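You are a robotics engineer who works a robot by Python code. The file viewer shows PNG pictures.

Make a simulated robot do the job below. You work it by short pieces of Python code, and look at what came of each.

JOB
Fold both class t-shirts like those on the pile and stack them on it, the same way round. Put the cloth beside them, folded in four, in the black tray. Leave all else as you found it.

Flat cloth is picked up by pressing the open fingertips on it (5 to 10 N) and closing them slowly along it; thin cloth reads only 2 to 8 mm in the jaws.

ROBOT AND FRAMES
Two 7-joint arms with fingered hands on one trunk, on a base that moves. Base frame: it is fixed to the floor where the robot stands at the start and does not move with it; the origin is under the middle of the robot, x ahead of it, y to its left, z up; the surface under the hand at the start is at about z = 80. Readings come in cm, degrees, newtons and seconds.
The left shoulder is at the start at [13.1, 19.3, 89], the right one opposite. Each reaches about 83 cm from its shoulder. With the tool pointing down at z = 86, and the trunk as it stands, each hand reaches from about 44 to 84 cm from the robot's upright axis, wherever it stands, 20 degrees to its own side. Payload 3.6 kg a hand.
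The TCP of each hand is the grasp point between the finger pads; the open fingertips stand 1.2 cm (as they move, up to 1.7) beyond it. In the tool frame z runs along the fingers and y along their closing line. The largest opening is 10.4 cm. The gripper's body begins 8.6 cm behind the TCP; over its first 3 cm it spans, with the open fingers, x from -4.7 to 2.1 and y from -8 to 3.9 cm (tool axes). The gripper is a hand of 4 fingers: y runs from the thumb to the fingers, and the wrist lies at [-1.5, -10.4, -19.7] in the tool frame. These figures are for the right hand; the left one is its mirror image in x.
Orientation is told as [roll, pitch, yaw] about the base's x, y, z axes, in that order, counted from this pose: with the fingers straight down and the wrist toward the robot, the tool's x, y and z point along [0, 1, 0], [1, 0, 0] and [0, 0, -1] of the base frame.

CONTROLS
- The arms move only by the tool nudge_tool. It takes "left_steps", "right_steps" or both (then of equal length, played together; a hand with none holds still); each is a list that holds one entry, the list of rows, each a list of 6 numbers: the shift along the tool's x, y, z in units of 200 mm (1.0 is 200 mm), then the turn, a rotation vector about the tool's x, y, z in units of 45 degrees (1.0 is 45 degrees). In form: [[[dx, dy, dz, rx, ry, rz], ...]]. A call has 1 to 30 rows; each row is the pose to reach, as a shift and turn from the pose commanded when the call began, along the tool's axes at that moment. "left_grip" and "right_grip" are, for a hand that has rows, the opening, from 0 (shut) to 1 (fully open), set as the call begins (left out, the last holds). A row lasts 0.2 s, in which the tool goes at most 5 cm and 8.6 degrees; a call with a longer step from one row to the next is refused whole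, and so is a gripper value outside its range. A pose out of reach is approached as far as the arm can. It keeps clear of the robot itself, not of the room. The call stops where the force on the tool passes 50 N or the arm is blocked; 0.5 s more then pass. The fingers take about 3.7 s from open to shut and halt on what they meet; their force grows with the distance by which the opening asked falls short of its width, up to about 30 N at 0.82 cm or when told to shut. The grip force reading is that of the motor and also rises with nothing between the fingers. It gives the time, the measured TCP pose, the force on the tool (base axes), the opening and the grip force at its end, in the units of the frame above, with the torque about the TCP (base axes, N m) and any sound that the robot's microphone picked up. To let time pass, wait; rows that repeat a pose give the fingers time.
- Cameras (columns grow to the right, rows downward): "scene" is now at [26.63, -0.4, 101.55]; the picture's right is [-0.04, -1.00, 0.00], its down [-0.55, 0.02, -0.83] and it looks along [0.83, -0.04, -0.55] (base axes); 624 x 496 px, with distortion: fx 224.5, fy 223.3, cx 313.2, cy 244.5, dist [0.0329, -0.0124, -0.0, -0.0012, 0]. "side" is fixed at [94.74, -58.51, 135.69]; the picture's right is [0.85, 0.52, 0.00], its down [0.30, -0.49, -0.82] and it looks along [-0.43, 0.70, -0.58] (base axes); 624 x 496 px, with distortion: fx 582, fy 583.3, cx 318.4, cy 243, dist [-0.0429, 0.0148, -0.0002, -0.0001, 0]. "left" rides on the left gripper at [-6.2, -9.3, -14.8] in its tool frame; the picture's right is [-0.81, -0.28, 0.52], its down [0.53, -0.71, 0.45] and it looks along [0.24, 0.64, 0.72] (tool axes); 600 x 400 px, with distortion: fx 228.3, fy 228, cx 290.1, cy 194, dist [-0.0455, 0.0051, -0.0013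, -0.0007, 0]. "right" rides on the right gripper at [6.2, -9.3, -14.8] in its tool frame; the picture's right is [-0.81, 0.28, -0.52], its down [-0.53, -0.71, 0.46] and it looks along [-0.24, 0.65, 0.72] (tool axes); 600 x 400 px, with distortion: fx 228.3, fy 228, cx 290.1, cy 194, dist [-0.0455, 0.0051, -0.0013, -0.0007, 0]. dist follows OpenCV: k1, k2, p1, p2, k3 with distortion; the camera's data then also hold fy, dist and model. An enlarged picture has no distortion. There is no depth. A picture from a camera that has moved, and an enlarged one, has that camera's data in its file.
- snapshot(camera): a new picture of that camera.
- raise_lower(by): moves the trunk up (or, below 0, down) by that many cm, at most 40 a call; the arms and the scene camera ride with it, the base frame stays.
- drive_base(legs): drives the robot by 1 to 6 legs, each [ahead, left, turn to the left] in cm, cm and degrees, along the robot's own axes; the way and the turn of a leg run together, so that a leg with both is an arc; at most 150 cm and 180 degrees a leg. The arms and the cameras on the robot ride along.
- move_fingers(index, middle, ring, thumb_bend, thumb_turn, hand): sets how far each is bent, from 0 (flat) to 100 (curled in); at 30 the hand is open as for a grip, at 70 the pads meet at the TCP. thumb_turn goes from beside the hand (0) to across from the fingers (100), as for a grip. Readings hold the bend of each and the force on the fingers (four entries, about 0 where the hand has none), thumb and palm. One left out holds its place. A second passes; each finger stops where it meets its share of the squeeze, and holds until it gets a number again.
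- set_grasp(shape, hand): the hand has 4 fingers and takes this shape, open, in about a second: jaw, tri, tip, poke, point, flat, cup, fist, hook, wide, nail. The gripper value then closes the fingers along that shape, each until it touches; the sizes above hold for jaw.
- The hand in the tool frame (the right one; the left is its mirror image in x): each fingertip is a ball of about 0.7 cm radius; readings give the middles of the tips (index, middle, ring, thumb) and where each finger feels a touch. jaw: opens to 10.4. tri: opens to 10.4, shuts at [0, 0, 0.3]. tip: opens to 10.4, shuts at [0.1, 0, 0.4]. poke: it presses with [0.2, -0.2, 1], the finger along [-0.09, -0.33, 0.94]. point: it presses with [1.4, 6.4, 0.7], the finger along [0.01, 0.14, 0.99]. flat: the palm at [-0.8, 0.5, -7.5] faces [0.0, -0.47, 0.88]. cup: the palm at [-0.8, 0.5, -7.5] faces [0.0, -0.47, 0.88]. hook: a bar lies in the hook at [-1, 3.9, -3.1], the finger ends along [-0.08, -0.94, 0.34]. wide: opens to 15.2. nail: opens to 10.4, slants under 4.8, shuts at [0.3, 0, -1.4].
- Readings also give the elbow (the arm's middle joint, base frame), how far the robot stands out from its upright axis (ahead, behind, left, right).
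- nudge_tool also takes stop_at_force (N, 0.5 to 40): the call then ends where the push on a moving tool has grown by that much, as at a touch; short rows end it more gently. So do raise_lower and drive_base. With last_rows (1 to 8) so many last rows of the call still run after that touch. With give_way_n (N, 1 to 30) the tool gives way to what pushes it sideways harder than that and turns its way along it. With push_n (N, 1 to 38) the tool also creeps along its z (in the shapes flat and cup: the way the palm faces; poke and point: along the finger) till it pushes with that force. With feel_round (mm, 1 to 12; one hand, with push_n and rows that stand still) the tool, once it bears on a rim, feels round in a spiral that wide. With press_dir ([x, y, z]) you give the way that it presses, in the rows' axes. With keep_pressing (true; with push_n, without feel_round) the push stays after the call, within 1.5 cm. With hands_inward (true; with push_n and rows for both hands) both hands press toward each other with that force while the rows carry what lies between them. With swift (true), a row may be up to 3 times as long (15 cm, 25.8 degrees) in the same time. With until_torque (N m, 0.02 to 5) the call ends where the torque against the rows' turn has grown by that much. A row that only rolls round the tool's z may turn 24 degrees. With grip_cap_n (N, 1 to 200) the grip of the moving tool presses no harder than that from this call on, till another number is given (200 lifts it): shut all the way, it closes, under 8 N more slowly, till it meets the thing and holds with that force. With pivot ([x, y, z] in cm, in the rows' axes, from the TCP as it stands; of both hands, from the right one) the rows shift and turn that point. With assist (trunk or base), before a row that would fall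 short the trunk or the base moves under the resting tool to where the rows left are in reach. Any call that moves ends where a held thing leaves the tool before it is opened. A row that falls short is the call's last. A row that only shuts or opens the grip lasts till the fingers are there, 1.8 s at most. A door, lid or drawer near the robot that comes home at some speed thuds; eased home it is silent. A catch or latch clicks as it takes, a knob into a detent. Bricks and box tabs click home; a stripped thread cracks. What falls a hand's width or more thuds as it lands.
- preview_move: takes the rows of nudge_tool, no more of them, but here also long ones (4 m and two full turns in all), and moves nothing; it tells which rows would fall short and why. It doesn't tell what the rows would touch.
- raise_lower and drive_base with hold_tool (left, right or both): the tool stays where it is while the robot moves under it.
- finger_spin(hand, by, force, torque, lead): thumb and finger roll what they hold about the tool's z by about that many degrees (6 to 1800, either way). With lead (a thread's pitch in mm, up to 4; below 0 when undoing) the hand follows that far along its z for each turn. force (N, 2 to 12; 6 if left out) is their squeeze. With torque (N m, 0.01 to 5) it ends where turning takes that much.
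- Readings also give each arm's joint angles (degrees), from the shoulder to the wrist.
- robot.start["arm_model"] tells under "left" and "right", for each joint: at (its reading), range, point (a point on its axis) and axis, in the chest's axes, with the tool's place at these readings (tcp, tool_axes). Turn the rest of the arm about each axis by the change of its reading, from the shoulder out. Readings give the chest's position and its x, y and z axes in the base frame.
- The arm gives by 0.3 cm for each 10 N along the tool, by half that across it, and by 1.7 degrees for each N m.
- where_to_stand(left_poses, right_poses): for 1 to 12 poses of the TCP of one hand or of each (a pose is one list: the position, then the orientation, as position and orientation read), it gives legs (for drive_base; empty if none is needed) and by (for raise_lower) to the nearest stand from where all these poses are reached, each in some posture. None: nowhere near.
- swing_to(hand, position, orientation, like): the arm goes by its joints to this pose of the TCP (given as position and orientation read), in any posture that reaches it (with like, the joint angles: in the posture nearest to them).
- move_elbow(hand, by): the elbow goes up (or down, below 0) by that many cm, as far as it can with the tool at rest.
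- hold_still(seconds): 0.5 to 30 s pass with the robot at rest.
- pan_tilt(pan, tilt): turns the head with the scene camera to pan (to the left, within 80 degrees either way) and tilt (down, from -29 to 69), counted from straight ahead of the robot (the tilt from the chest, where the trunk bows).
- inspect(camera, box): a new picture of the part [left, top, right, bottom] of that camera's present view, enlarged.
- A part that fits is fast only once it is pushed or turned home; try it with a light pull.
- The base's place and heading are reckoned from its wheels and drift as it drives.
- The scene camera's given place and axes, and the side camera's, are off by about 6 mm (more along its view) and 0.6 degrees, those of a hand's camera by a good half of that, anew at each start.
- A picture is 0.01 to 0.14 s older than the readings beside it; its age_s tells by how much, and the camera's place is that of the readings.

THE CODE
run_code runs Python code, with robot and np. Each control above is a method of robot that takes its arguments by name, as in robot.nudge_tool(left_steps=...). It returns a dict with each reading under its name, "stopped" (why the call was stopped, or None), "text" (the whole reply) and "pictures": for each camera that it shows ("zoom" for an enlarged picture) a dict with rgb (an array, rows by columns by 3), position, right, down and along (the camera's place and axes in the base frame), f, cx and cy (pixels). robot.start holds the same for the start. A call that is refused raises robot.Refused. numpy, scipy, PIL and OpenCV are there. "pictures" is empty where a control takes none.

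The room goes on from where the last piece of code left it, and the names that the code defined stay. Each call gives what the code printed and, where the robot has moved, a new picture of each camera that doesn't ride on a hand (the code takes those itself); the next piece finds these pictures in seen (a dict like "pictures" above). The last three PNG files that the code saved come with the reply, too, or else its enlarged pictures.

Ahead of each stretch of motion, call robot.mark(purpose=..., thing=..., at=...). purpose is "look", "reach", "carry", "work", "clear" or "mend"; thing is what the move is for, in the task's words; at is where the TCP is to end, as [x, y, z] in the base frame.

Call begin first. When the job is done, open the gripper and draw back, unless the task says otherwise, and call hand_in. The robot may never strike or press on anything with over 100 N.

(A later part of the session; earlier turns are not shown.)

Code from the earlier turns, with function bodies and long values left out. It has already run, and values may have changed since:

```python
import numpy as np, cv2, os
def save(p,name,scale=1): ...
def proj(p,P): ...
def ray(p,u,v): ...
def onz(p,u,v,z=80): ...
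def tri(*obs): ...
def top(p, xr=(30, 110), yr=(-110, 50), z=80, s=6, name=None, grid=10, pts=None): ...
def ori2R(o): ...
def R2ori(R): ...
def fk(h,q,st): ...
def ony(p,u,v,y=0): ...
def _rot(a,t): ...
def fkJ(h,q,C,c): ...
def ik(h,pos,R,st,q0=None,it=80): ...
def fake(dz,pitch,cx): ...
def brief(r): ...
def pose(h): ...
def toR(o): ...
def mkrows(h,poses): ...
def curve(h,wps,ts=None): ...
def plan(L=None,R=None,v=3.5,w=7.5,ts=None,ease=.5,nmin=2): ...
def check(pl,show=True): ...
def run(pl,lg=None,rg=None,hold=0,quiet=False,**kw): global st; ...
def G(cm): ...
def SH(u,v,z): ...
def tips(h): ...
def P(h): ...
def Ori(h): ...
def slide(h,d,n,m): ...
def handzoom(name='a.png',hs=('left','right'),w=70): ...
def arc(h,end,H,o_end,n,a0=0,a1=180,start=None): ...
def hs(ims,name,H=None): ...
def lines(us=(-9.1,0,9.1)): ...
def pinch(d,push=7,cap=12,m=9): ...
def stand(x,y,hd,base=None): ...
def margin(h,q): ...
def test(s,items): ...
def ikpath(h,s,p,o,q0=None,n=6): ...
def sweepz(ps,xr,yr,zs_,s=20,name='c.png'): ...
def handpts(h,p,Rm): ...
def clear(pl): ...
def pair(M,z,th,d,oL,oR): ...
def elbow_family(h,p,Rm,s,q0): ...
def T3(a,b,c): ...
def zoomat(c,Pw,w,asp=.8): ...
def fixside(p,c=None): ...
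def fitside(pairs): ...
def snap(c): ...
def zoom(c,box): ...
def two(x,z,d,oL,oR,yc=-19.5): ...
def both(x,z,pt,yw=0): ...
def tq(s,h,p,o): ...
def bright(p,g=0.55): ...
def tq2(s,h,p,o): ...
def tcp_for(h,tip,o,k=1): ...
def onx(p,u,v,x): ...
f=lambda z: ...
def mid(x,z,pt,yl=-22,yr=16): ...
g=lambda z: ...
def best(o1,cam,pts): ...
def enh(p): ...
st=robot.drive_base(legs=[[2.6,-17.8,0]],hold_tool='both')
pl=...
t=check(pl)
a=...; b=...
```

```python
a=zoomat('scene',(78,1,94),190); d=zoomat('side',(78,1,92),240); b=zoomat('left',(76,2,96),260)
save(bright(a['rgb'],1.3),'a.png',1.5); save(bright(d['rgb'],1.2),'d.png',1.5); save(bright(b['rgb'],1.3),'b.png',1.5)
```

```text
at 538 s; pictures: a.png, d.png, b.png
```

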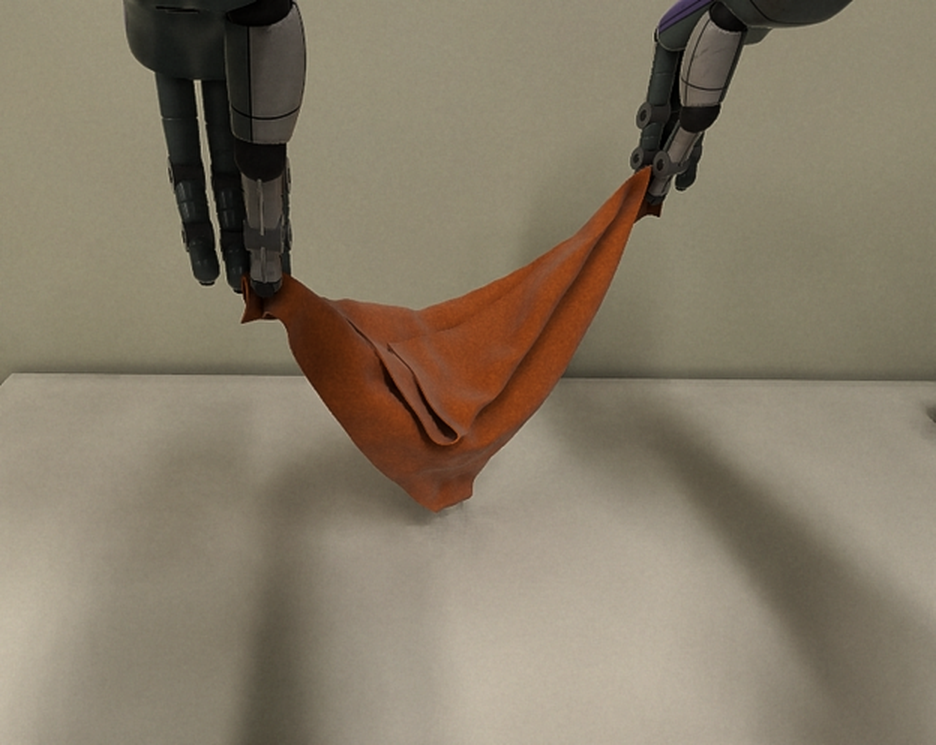

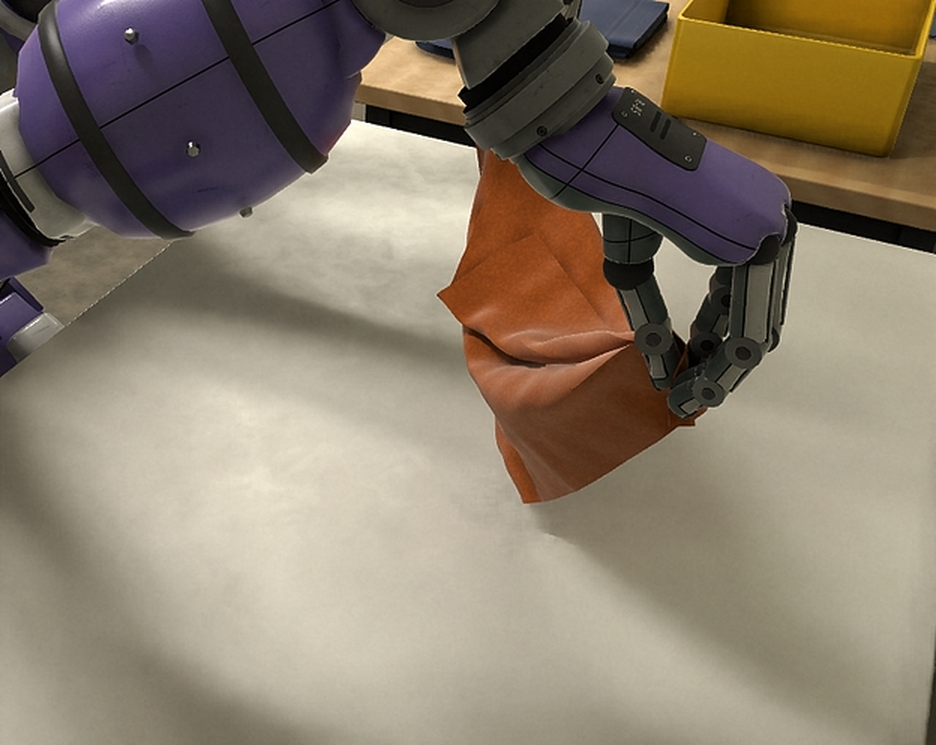

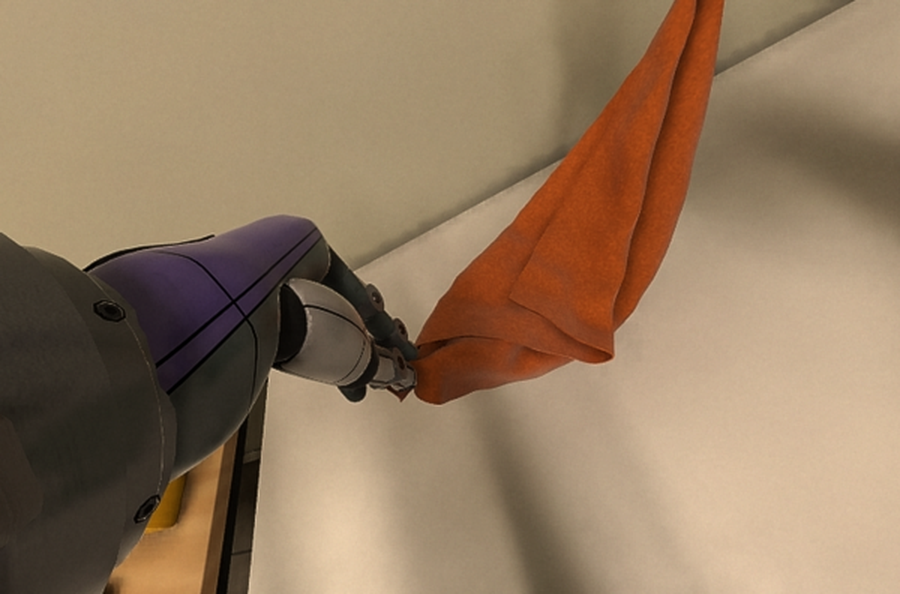

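```python
a2=zoomat('scene',(78,-2,84),70); d2=zoomat('side',(78,-2,84),120)
save(bright(a2['rgb'],1.4),'a.png',1.3); save(bright(d2['rgb'],1.3),'d.png',1.3)
S=1.5
for k,(u,v) in {'D?':((437,512),(527,502)),'D2':((471,497),(527,502)),'D3':((471,497),(575,490)),'L':((455,443),(438,294)),'B':((386,343),(533,234))}.items():
    print(k,tri((a,u[0]/S,u[1]/S),(d,v[0]/S,v[1]/S)))
c=snap('right'); save(bright(c['rgb'],1.3),'c.png',1.3)
```

```text
D? (array([77.25,  1.62, 80.12]), [0.53, 0.53])
D2 (array([77.73, -0.89, 82.08]), [0.12, 0.12])
D3 (array([ 7.947e+01, -5.000e-02,  8.220e+01]), [1.45, 1.45])
L (array([68.36,  2.45, 93.97]), [0.08, 0.08])
B (array([72.95,  6.99, 97.98]), [0.2, 0.2])
at 538 s; pictures: a.png, d.png, c.png
```

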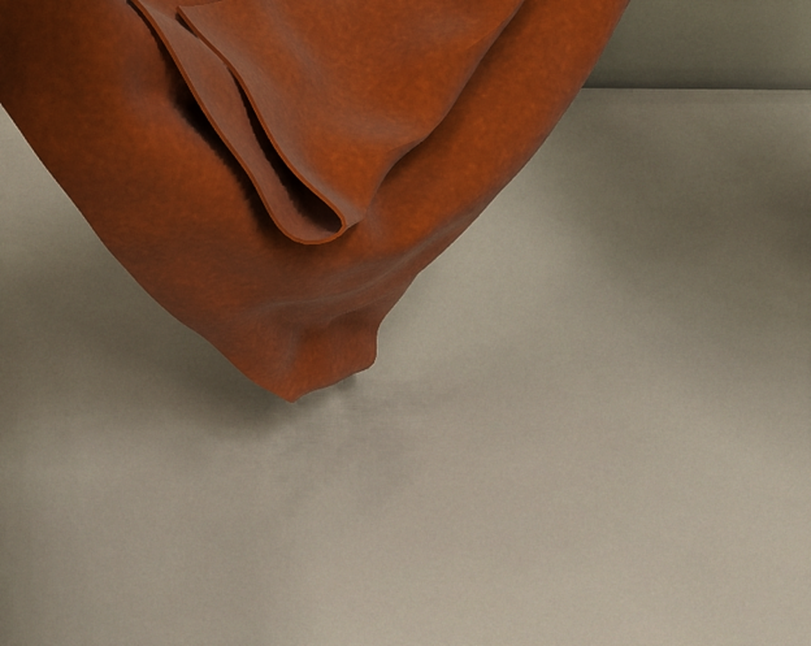

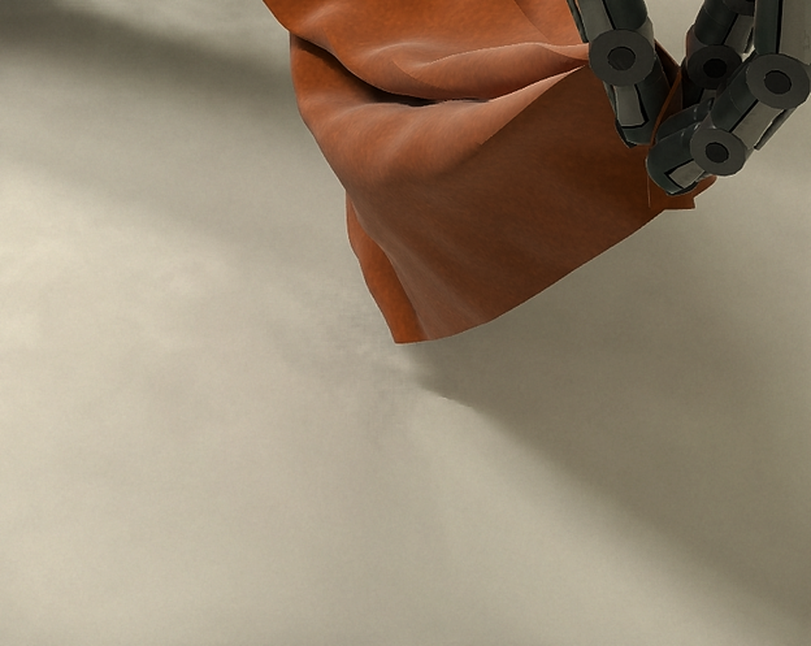

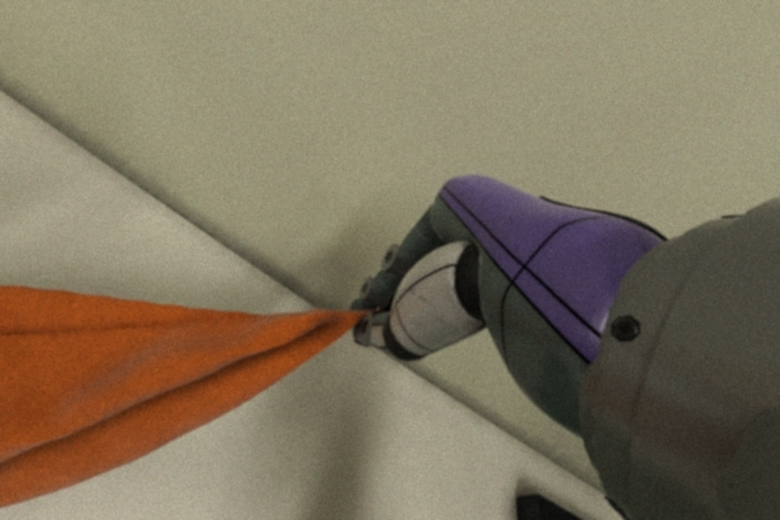

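```python
robot.mark(purpose="work",thing="the cloth: lay its low corner out flat",at=[76.5,28.5,88])
L0=np.array([68.05,13.46,104.6]); R0=np.array([88.96,-11.46,105.0])
dl=np.array([0.49,0.87,0]); dr=np.array([0.25,0.97,0])
W=[(2,-2.5),(8,-6),(13.5,-11),(17,-16.5)]
pl=plan(L=[(L0+dl*s+[0,0,dz],(0,0,15-s*0.5)) for s,dz in W],R=[(R0+dr*s+[0,0,dz*1.1],(0,-10,10+s*0.5)) for s,dz in W],v=2.4)
t=check(pl); clear(pl)
if t.startswith('every'):
    run(pl,hold=1)
    a=zoomat('scene',(80,12,83),170); b=snap('left'); c=snap('right')
    save(bright(a['rgb'],1.3),'a.png',1.5); hs([bright(b['rgb'],1.2),bright(c['rgb'],1.2)],'b.png',500)
    top(a,(62,102),(-10,35),80.3,18,'t.png',grid=5)
```

```text
Traceback (most recent call last):
  File "code189", line 5, in <module>
    pl=plan(L=[(L0+dl*s+[0,0,dz],(0,0,15-s*0.5)) for s,dz in W],R=[(R0+dr*s+[0,0,dz*1.1],(0,-10,10+s*0.5)) for s,dz in W],v=2.4)
  File "code11", line 18, in plan
    cs={h:curve(h,x,ts) for h,x in (('left',L),('right',R)) if x is not None}
          ~~~~~^^^^^^^^
  File "code11", line 13, in curve
    d=[max(np.linalg.norm(P[i+1]-P[i]),np.degrees(Ro.from_matrix(Rs[i].T@Rs[i+1]).magnitude())*.35,.05) for i in range(len(wps))]
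                                                  ~~~~~~~~~~~~~~^^^^^^^^^^^^^^^^^
ValueError: Expected `matrix` to have shape (3, 3) or (N, 3, 3), got ()
at 538 s; pictures: none, as the robot has not moved
```

```python
R0=np.array([[0,1,0],[1,0,0],[0,0,-1.]])
import types,dis
def gl(fn,seen_=None):
    out=set()
    def rec(co):
        for ins in dis.get_instructions(co):
            if ins.opname=='LOAD_GLOBAL': out.add(ins.argval)
        for k in co.co_consts:
            if isinstance(k,types.CodeType): rec(k)
    rec(fn.__code__); return out
G_=globals(); used={}
for n_,v_ in list(G_.items()):
    if isinstance(v_,types.FunctionType) and n_!='gl':
        for u_ in gl(v_):
            if u_ in G_ and not isinstance(G_[u_],(types.FunctionType,types.ModuleType,type)): used.setdefault(u_,[]).append(n_)
print(used)
print(np.round(ori2R((0,0,0)),2)); print(np.round(ori2R((0,-10,10)),2)); print(np.round(tips('left'),1),np.round(tips('right'),1))
```

```text
{'R0': ['ori2R', 'R2ori'], 'AM': ['fk', 'fkJ', 'ik', 'margin'], '_AX': ['fkJ'], 'st': ['fake', 'P', 'pose', 'check', 'run', 'tips', 'Ori', 'pinch', 'stand', 'clear', 'tq2', 'tcp_for'], 'robot': ['snap', 'zoom', 'check', 'run', '_snap', '_zoom'], 'V': ['SH'], 'U': ['SH'], 'O': ['SH'], 'QN': ['test', 'ikpath', 'tq'], 'zr': ['T3'], 'zc': ['T3'], 'zl': ['T3'], 'k': ['T3'], 'side_corr': ['fixside'], 'SIDE0': ['fitside'], 'ax': ['two'], 'ay': ['two'], 'pL': ['both'], 'pR': ['both']}
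[[ 0.  1.  0.]
 [ 1.  0.  0.]
 [ 0.  0. -1.]]
[[-0.17  0.97  0.17]
 [ 0.98  0.17  0.03]
 [ 0.    0.17 -0.98]]
[[ 68.9  12.8 104.1]
 [ 67.9  14.6 104.1]
 [ 67.3  16.1 104.6]
 [ 67.6  13.2 104.2]] [[ 88.9 -10.9 104.6]
 [ 89.2 -12.4 104.5]
 [ 89.5 -14.2 105. ]
 [ 88.  -11.8 104.4]]
at 538 s; pictures: none, as the robot has not moved
```

```python
robot.mark(purpose="work",thing="the cloth: lay its low corner out flat",at=[76.5,28.5,88])
La=np.array([68.05,13.46,104.6]); Ra=np.array([88.96,-11.46,105.0])
dl=np.array([0.49,0.87,0]); dr=np.array([0.25,0.97,0])
W=[(2,-2.5),(8,-6),(13.5,-11),(17,-16.5)]
pl=plan(L=[(La+dl*s+[0,0,dz],(0,0,15-s*0.5)) for s,dz in W],R=[(Ra+dr*s+[0,0,dz*1.1],(0,-10,10+s*0.5)) for s,dz in W],v=2.4)
t=check(pl); clear(pl)
if t.startswith('every'):
    run(pl,hold=1)
    a=zoomat('scene',(80,12,83),170); b=snap('left'); c=snap('right')
    save(bright(a['rgb'],1.3),'a.png',1.5); hs([bright(b['rgb'],1.2),bright(c['rgb'],1.2)],'b.png',500)
    top(a,(62,102),(-10,35),80.3,18,'t.png',grid=5)
```

```text
left 14 rows; ik err 0.04 elbow min z 103.3 q [131.  56. -83. 110.  64. -79.  60.]
right 14 rows; ik err 0.05 elbow min z 101.0 q [ 125.   17.  -80.   62. -120.   56. -146.]
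every row is in reach
left fingertips at the last pose, as now bent (base frame): [[77.1, 27.6, 87.7], [76.4, 29.4, 87.7], [76.1, 31.0, 88.2], [75.9, 28.2, 87.8]]
right fingertips at the last pose, as now bent (base frame): [[93.2, 5.7, 86.5], [93.7, 4.1, 86.4], [94.2, 2.4, 86.9], [92.5, 4.6, 86.3]]
arm-arm clearance 14.0 (12, 6, 6)
{'clock': 541.5, 'stopped': None, 'robot x, y, heading': [17.94, 4.96, 1.0], 'chest position': [26.0, 5.38, 102.73]}
left pos [76.45, 28.34, 88.2] ori [0.4, -0.3, 6.7] F [0.0, 0.1, 0.0] open 0.0 gf 11.5 ff [0.0, 0.0, 0.0, 0.1, 0.0, 0.1] elb [46.4, 49.4, 103.1]
right pos [93.29, 5.03, 86.84] ori [-0.1, -10.3, 18.5] F [-0.1, 0.1, 0.3] open 0.0 gf 12.2 ff [0.0, 0.0, 0.0, 0.0, 0.0, 0.0] elb [58.8, -19.4, 100.9]
at 542 s; pictures: scene, side, a.png, b.png, t.png
```

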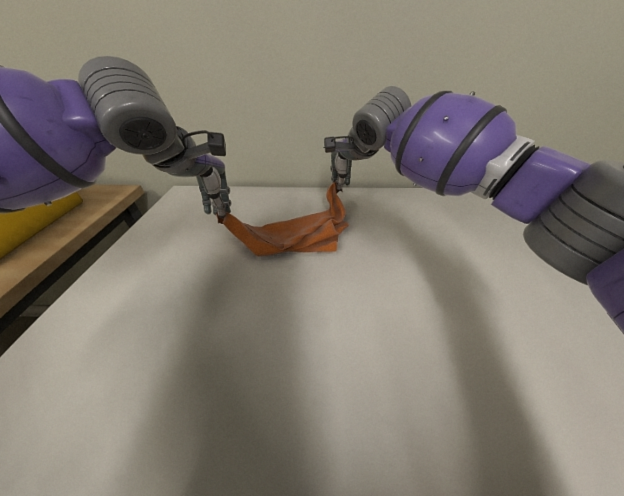

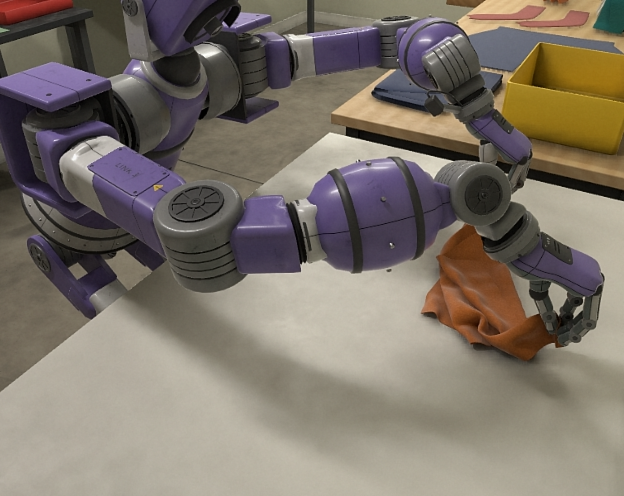

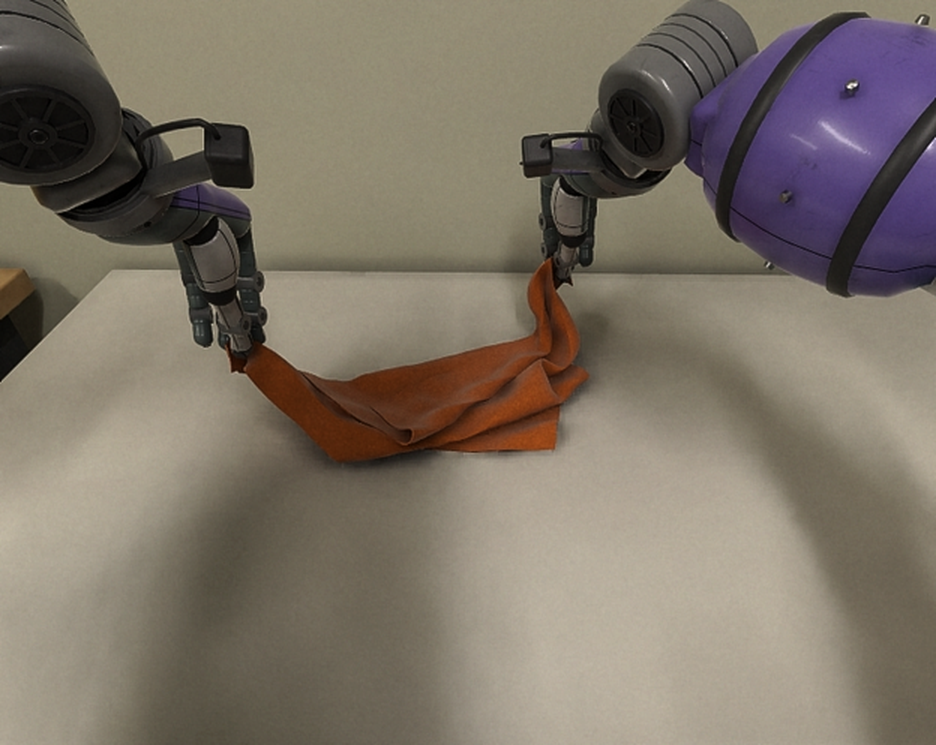

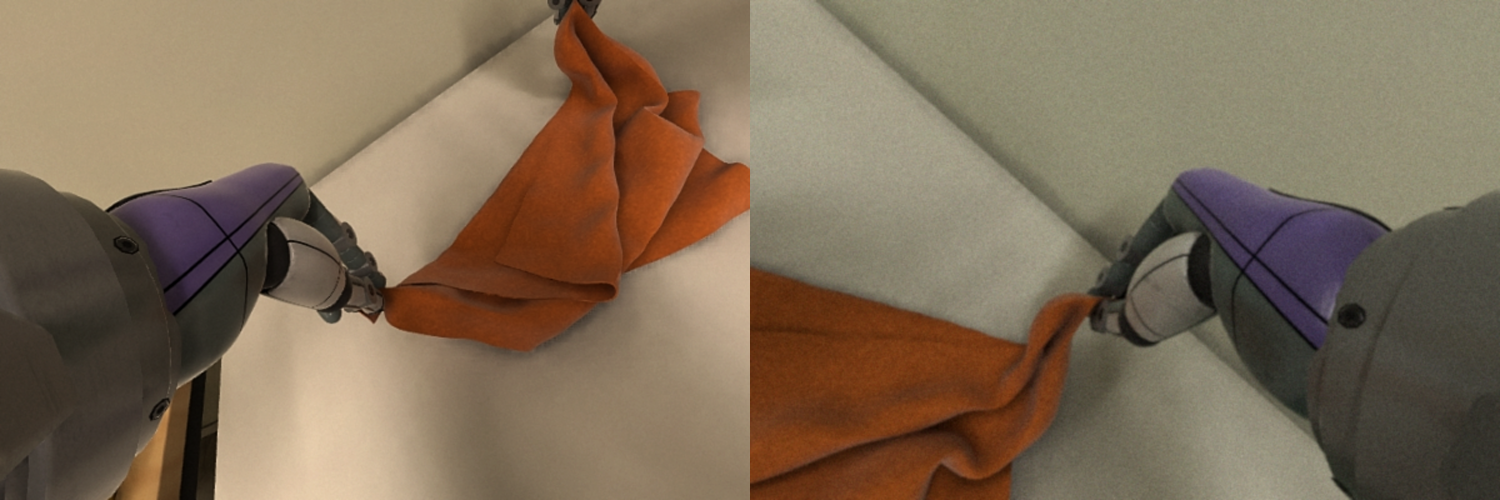

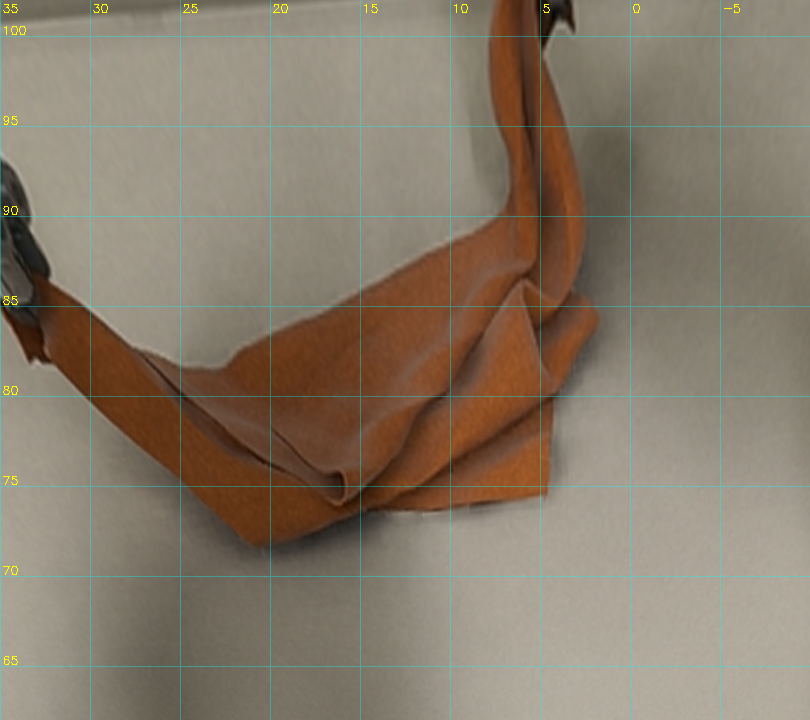

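```python
a=zoomat('scene',(79,7,81),80); d=zoomat('side',(80,7,81),150); b=zoomat('left',(79,8,81),150); c=zoomat('right',(81,7,81),250)
save(bright(a['rgb'],1.4),'a.png',1.4); save(bright(d['rgb'],1.2),'d.png',1.4); save(bright(b['rgb'],1.3),'b.png',1.4)
```

```text
at 545 s; pictures: a.png, d.png, b.png
```

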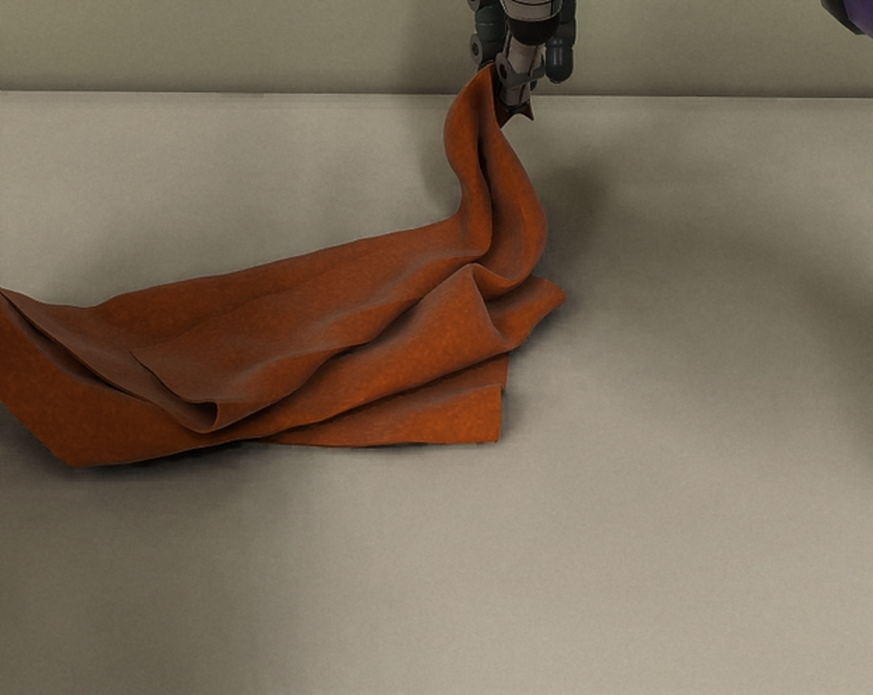

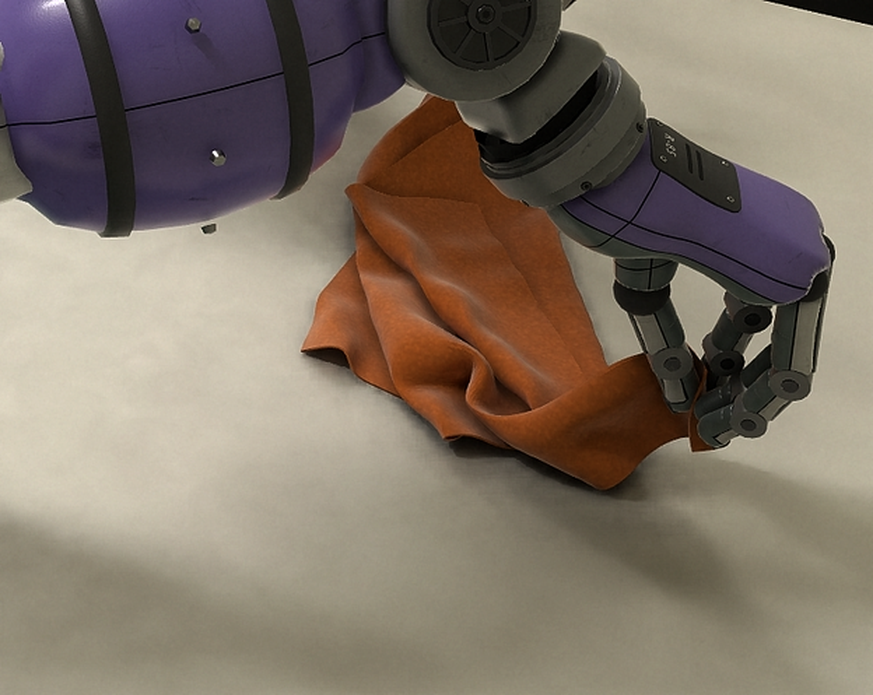

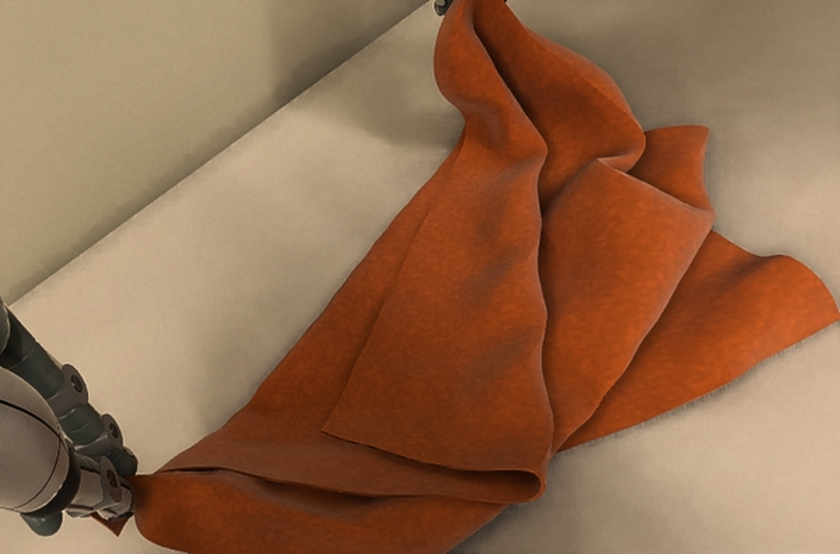

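```python
S=1.4
def uv(p,x): return (p,x[0]/S,x[1]/S)
print('D',tri(uv(a,(498,441)),uv(d,(301,350))), tri(uv(a,(498,441)),uv(b,(842,322))))
print('arch',tri(uv(a,(502,386)),uv(d,(345,348))), tri(uv(a,(502,386)),uv(b,(790,257))))
print('fold end',tri(uv(a,(508,351)),uv(d,(400,397))), tri(uv(a,(508,351)),uv(b,(714,215))))
print('tip',tri(uv(a,(565,298)),uv(d,(447,440))), tri(uv(a,(565,298)),uv(b,(708,126))))
for x in [(714,215),(680,275),(650,330),(620,378),(590,420)]: print(np.round(onz(b,x[0]/S,x[1]/S,81.2),1))
print('CD'); 
for x in [(840,325),(760,365),(700,397),(630,428),(560,452)]: print(np.round(onz(b,x[0]/S,x[1]/S,80.3),1))
top(b,(68,92),(-2,22),80.6,32,'t.png',grid=2)
top(c,(68,92),(-2,22),80.6,32,'t2.png',grid=2)
```

```text
D (array([74.35,  4.41, 80.24]), [0.21, 0.21]) (array([75.2 ,  4.49, 79.7 ]), [0.04, 0.04])
arch (array([76.47,  4.41, 81.33]), [0.13, 0.13]) (array([77.47,  4.39, 80.72]), [0.11, 0.11])
fold end (array([79.77,  3.99, 80.25]), [0.34, 0.34]) (array([80.38,  4.11, 80.27]), [0.17, 0.17])
tip (array([82.81,  1.62, 80.97]), [0.29, 0.29]) (array([83.99,  1.63, 80.61]), [0.21, 0.21])
[80.   4.6 81.2]
[78.3  6.9 81.2]
[76.9  8.9 81.2]
[75.6 10.7 81.2]
[74.6 12.3 81.2]
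CD
[75.   5.  80.3]
[74.7  7.2 80.3]
[74.4  9.1 80.3]
[74.2 11.2 80.3]
[74.2 13.4 80.3]
at 545 s; pictures: t.png, t2.png
```

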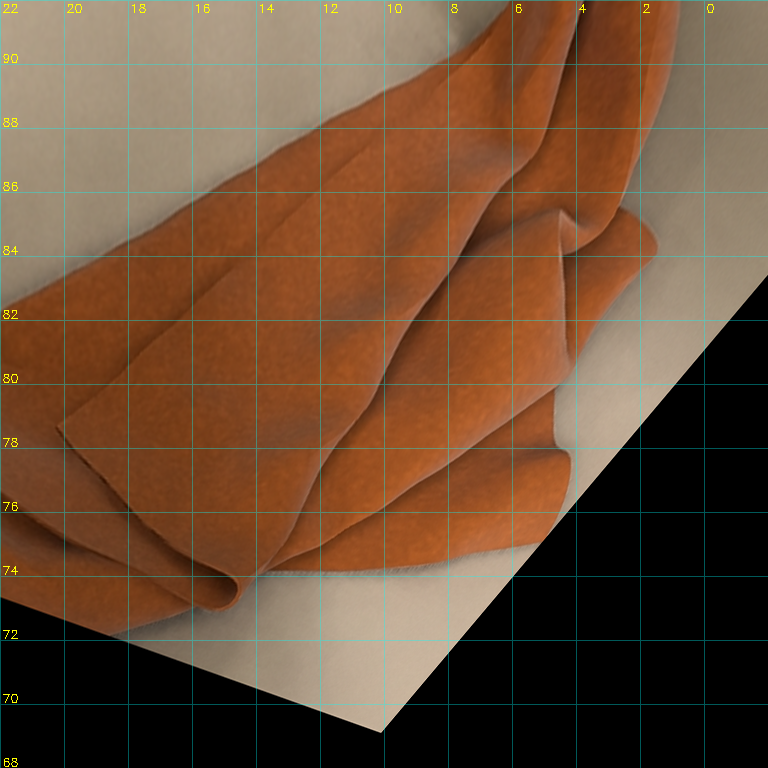

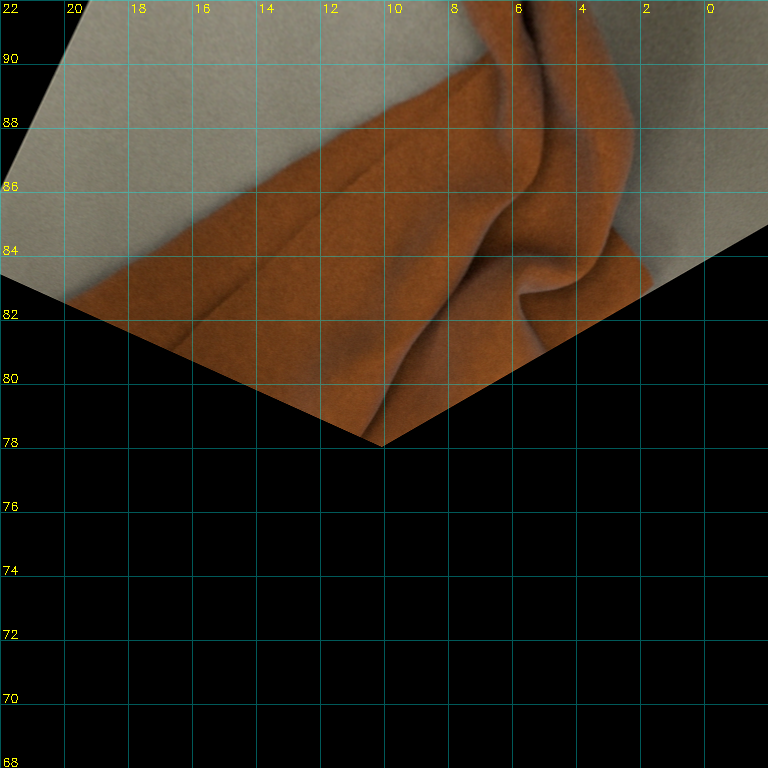

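```python
robot.mark(purpose="clear",thing="the cloth's far corner",at=[96,7,83])
pl=plan(R=[((95.3,6.5,85.5),(0,-13,18)),((96.3,7.5,83.0),(0,-16,18))],v=2.4)
t=check(pl); clear(pl)
if t.startswith('every'):
    run(pl,quiet=True)
    run(plan(R=[((96.3,7.3,83.0),(0,-16,18))]),rg=G(3.2),hold=3,quiet=True)
    o=(0,-20,0)
    e=tcp_for('right',np.array([75.3,6.5,82.3]),o,3); print(e)
    robot.mark(purpose="reach",thing="the cloth's near right corner",at=[float(x) for x in e])
    pl=plan(R=[((96.3,4.0,84.5),(0,-16,16)),((92,2,89.5),(0,-17,12)),((81,5,89.5),(0,-19,3)),(e+[0,0,2.5],o),(e,o)],v=3.2)
    t=check(pl); clear(pl)
    if t.startswith('every'): run(pl)
    a=zoomat('scene',(79,7,81),110); d=zoomat('side',(80,7,81),170); c=zoomat('right',(78,7,81),200)
    save(bright(a['rgb'],1.4),'a.png',1.3); save(bright(c['rgb'],1.4),'c.png',1.4)
    top(c,(68,92),(-2,22),80.4,30,'t2.png',grid=2,pts=list(tips('right')))
```

```text
right 3 rows; ik err 0.0 elbow min z 98.5 q [ 121.   11.  -82.   54. -128.   46. -143.]
every row is in reach
right fingertips at the last pose, as now bent (base frame): [[96.3, 8.1, 82.7], [96.7, 6.6, 82.5], [97.1, 4.9, 83.0], [95.5, 7.1, 82.3]]
arm-arm clearance 14.2 (0, 6, 6)
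[77.41078466  6.48       83.43008323]
right 13 rows; ik err 0.04 elbow min z 97.9 q [ 120.   25.  -88.  113. -153.   90.  -92.]
every row is in reach
right fingertips at the last pose, as now bent (base frame): [[79.7, 7.1, 83.7], [79.7, 5.4, 83.7], [79.6, 3.8, 84.2], [75.2, 6.5, 82.2]]
arm-arm clearance 5.6 (9, 6, 6)
{'clock': 550.3, 'stopped': None, 'robot x, y, heading': [17.93, 4.96, 1.0], 'chest position': [26.0, 5.37, 102.73]}
left pos [76.43, 28.32, 88.22] ori [0.4, -0.3, 6.8] F [0.0, 0.4, 0.0] open 0.0 gf 12.2 ff [0.1, 0.0, 0.0, 0.0, 0.0, 0.1] elb [46.4, 49.4, 103.1]
right pos [77.42, 6.48, 83.32] ori [0.0, -20.5, 0.3] F [0.0, -0.4, 0.4] open 3.39 gf 0.0 ff [0.0, 0.0, 0.0, 0.0, 0.0, 0.0] elb [57.4, -23.9, 97.7]
at 551 s; pictures: scene, side, a.png, c.png, t2.png
```

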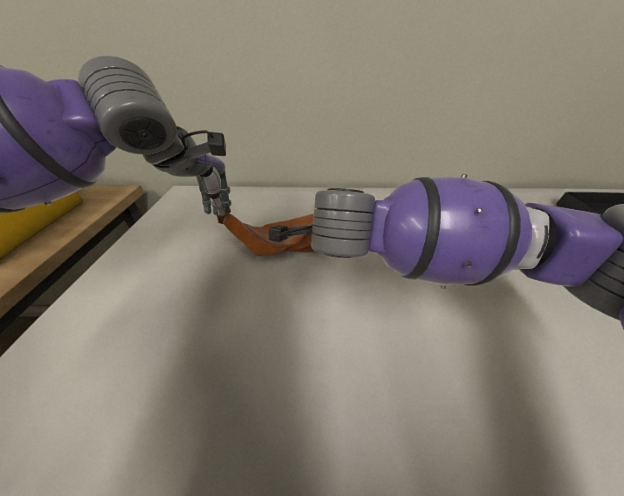

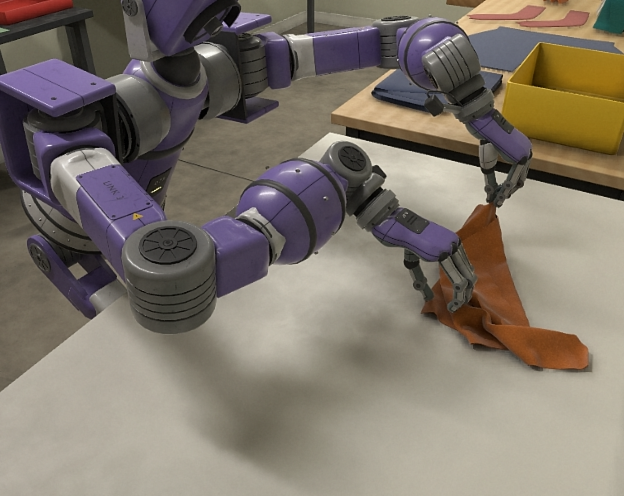

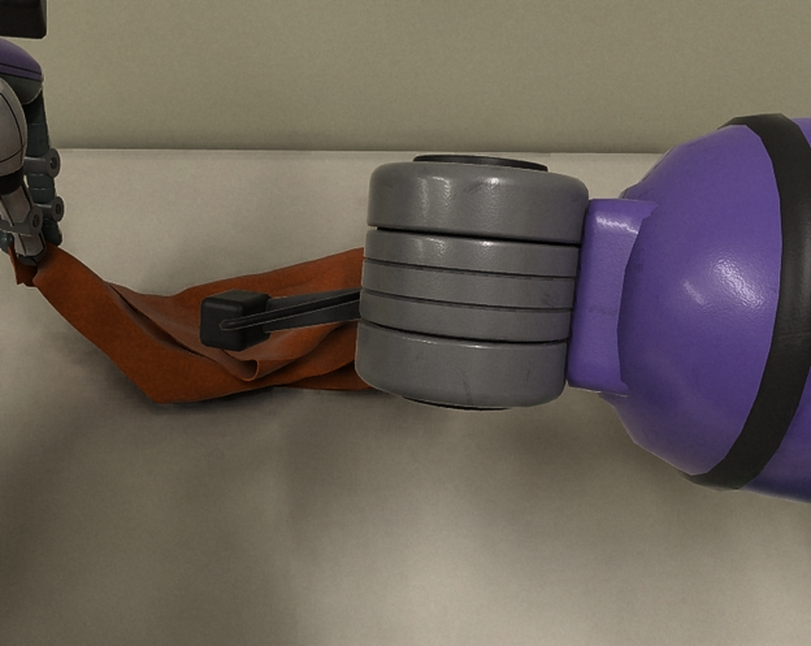

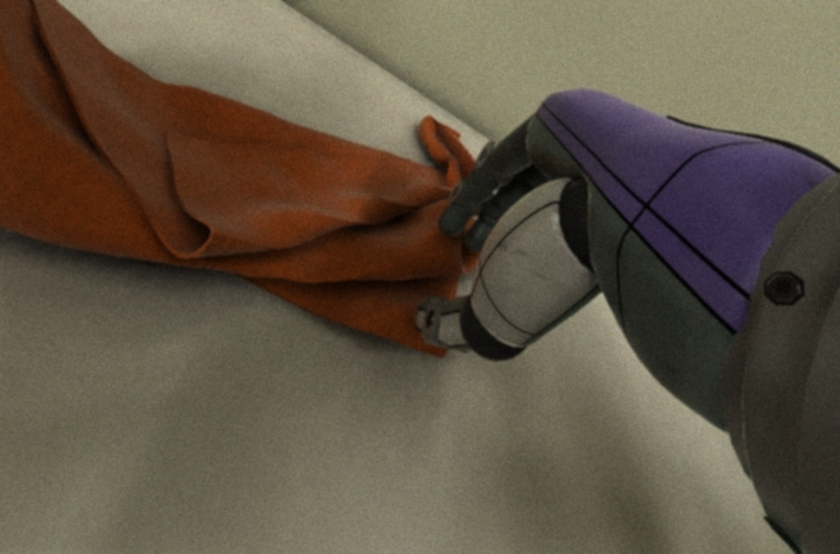

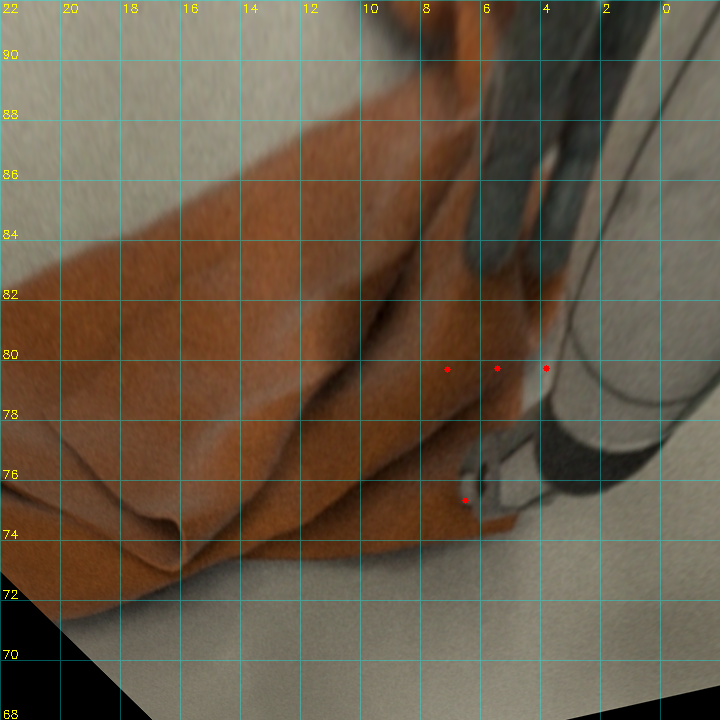

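```python
robot.mark(purpose="work",thing="the cloth's near right corner: draw it out from under the fold",at=[74.2,5.3,81.7])
o=(0,-20,0)
pl=plan(R=[(tcp_for('right',np.array([75.3,6.6,80.6]),o,3),o)],v=0.6)
run(pl,stop_at_force=2.5,quiet=True); print(np.round(tips('right'),2),st['stopped'])
zt=tips('right')[3][2]
pl=plan(R=[(tcp_for('right',np.array([73.6,6.0,zt]),(0,-17,0),3),(0,-17,0)),(tcp_for('right',np.array([71.9,5.4,zt]),(0,-10,0),3),(0,-10,0))],v=0.9,w=2.5)
run(pl,push_n=3); print(np.round(tips('right'),2))
d=zoomat('side',(78,7,81),170); c=zoomat('right',(76,7,81),200); b=zoomat('left',(78,8,81),170)
save(bright(d['rgb'],1.2),'d.png',1.3); hs([bright(c['rgb'],1.4),bright(b['rgb'],1.3)],'c.png',500)
top(c,(66,90),(-2,22),80.4,30,'t2.png',grid=2,pts=list(tips('right')))
```

```text
[[79.62  7.13 82.47]
 [79.66  5.47 82.59]
 [79.64  3.83 82.9 ]
 [75.25  6.59 81.01]] stopped in row 4 (right hand): the force on the tool changed by as much as was asked; the commanded pose now lies on the row's line, as far along as the tool got
{'clock': 553.7, 'stopped': None, 'robot x, y, heading': [17.93, 4.96, 1.0], 'chest position': [25.97, 5.38, 102.73]}
left pos [76.4, 28.33, 88.22] ori [0.4, -0.3, 6.8] F [0.0, 0.1, 0.0] open 0.0 gf 12.9 ff [0.0, 0.0, 0.0, 0.0, 0.0, 0.0] elb [46.4, 49.4, 103.1]
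right pos [74.28, 5.35, 81.73] ori [-0.2, -9.7, 0.3] F [0.7, 0.3, 4.7] open 3.28 gf 0.1 ff [0.1, 0.1, 0.0, 0.0, 0.1, 0.0] elb [57.1, -24.8, 97.6]
[[76.55  5.94 81.65]
 [76.63  4.28 81.77]
 [76.68  2.64 82.08]
 [72.    5.36 81.  ]]
at 554 s; pictures: scene, side, d.png, c.png, t2.png
```

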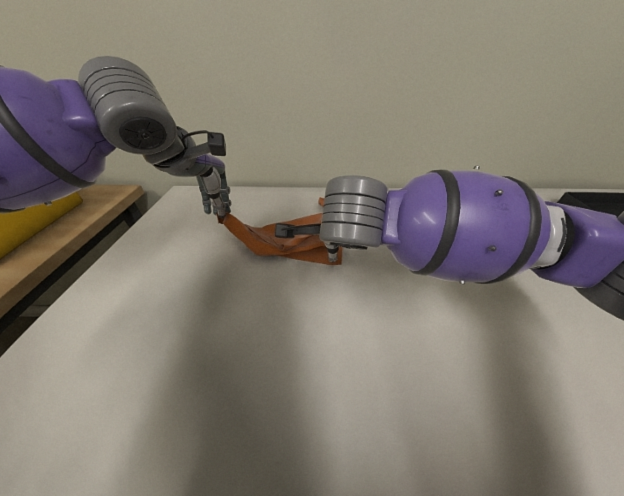

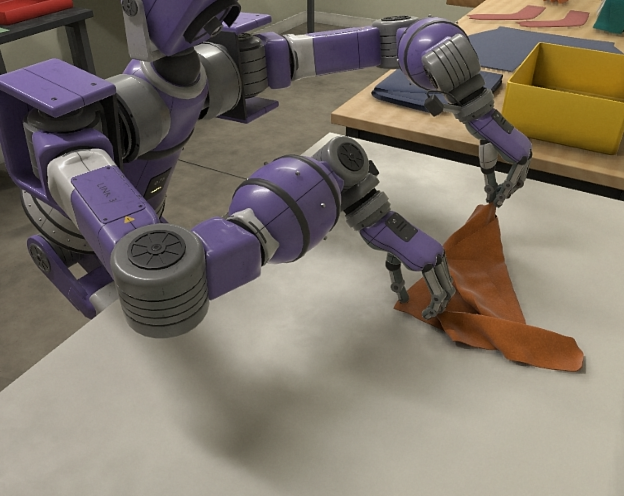

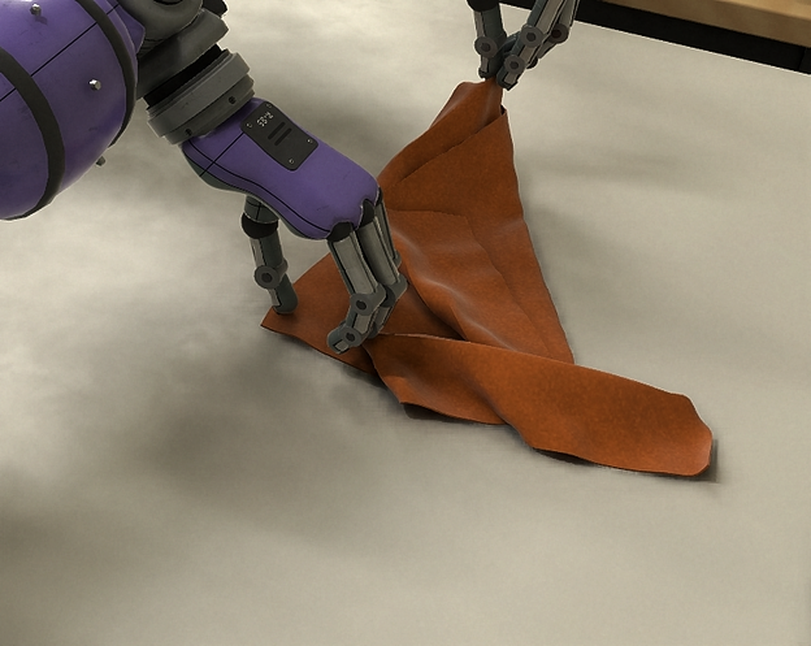

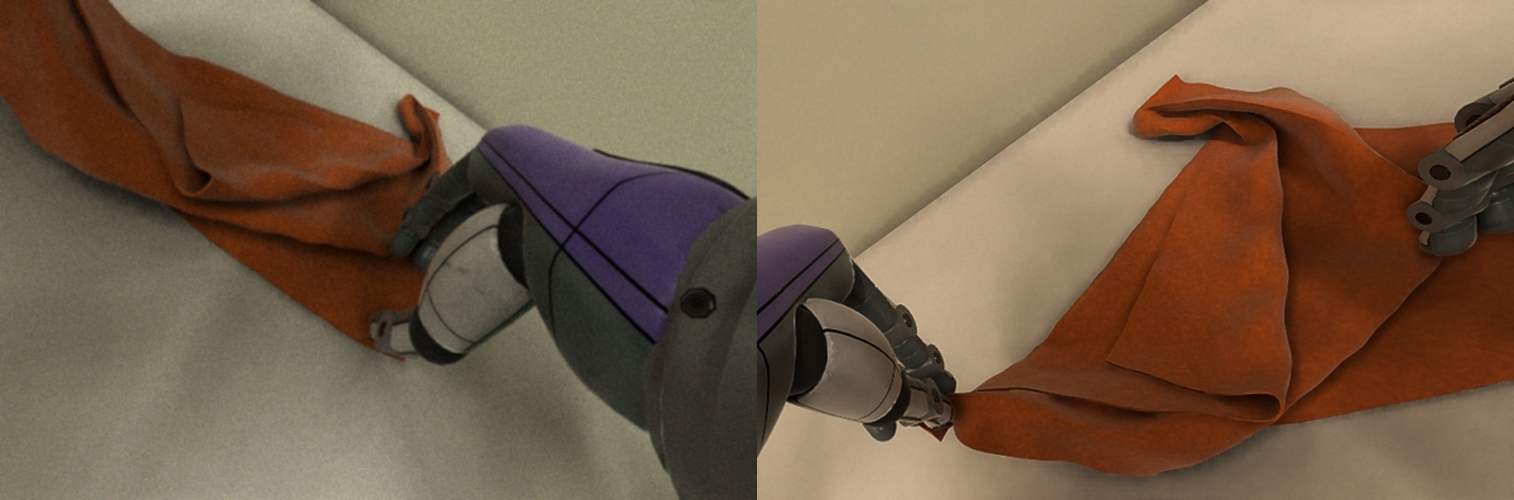

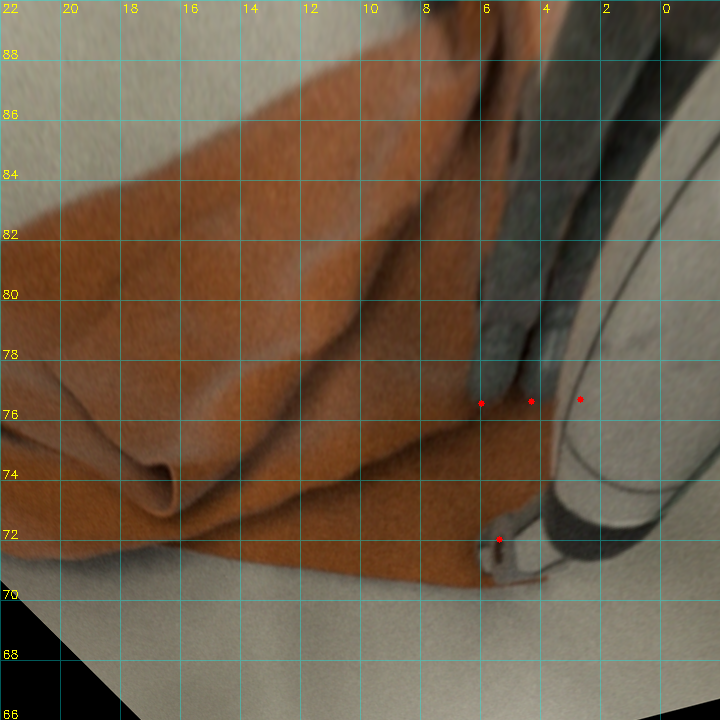

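```python
robot.mark(purpose="reach",thing="the cloth's near right corner",at=[73.5,5.3,81.3])
pl=plan(R=[((74.2,5.35,82.8),(0,-9,0)),((73.5,5.3,82.6),(0,-3,0)),((73.4,5.3,82.0),(0,0,0))],v=0.8,w=3)
run(pl,rg=G(2.8)); print(np.round(tips('right'),2))
d=zoomat('side',(75,6,81),110); c=zoomat('right',(74,6,81),130); b=zoomat('left',(76,7,81),110)
save(bright(d['rgb'],1.2),'d.png',1.3); hs([bright(c['rgb'],1.5),bright(b['rgb'],1.3)],'c.png',500)
top(c,(66,84),(-1,17),80.4,36,'t2.png',grid=2,pts=list(tips('right')))
```

```text
{'clock': 555.1, 'stopped': 'stopped in row 4 (right hand): the held thing left the tool; the commanded pose is now the measured one', 'robot x, y, heading': [17.93, 4.96, 1.0], 'chest position': [25.99, 5.39, 102.73]}
left pos [76.42, 28.34, 88.22] ori [0.4, -0.3, 6.8] F [-0.1, 0.3, -0.4] open 0.0 gf 12.1 ff [0.0, 0.0, 0.1, 0.1, 0.0, 0.0] elb [46.4, 49.4, 103.1]
right pos [73.86, 5.34, 82.52] ori [0.0, -6.0, -0.1] F [0.1, -0.2, 0.1] open 2.49 gf 0.0 ff [0.0, 0.0, 0.0, 0.1, 0.1, 0.0] elb [57.2, -24.7, 98.2]
[[75.87  5.85 82.36]
 [75.87  4.29 82.38]
 [75.99  2.68 82.73]
 [71.94  5.36 82.02]]
at 555 s; pictures: scene, side, d.png, c.png, t2.png
```

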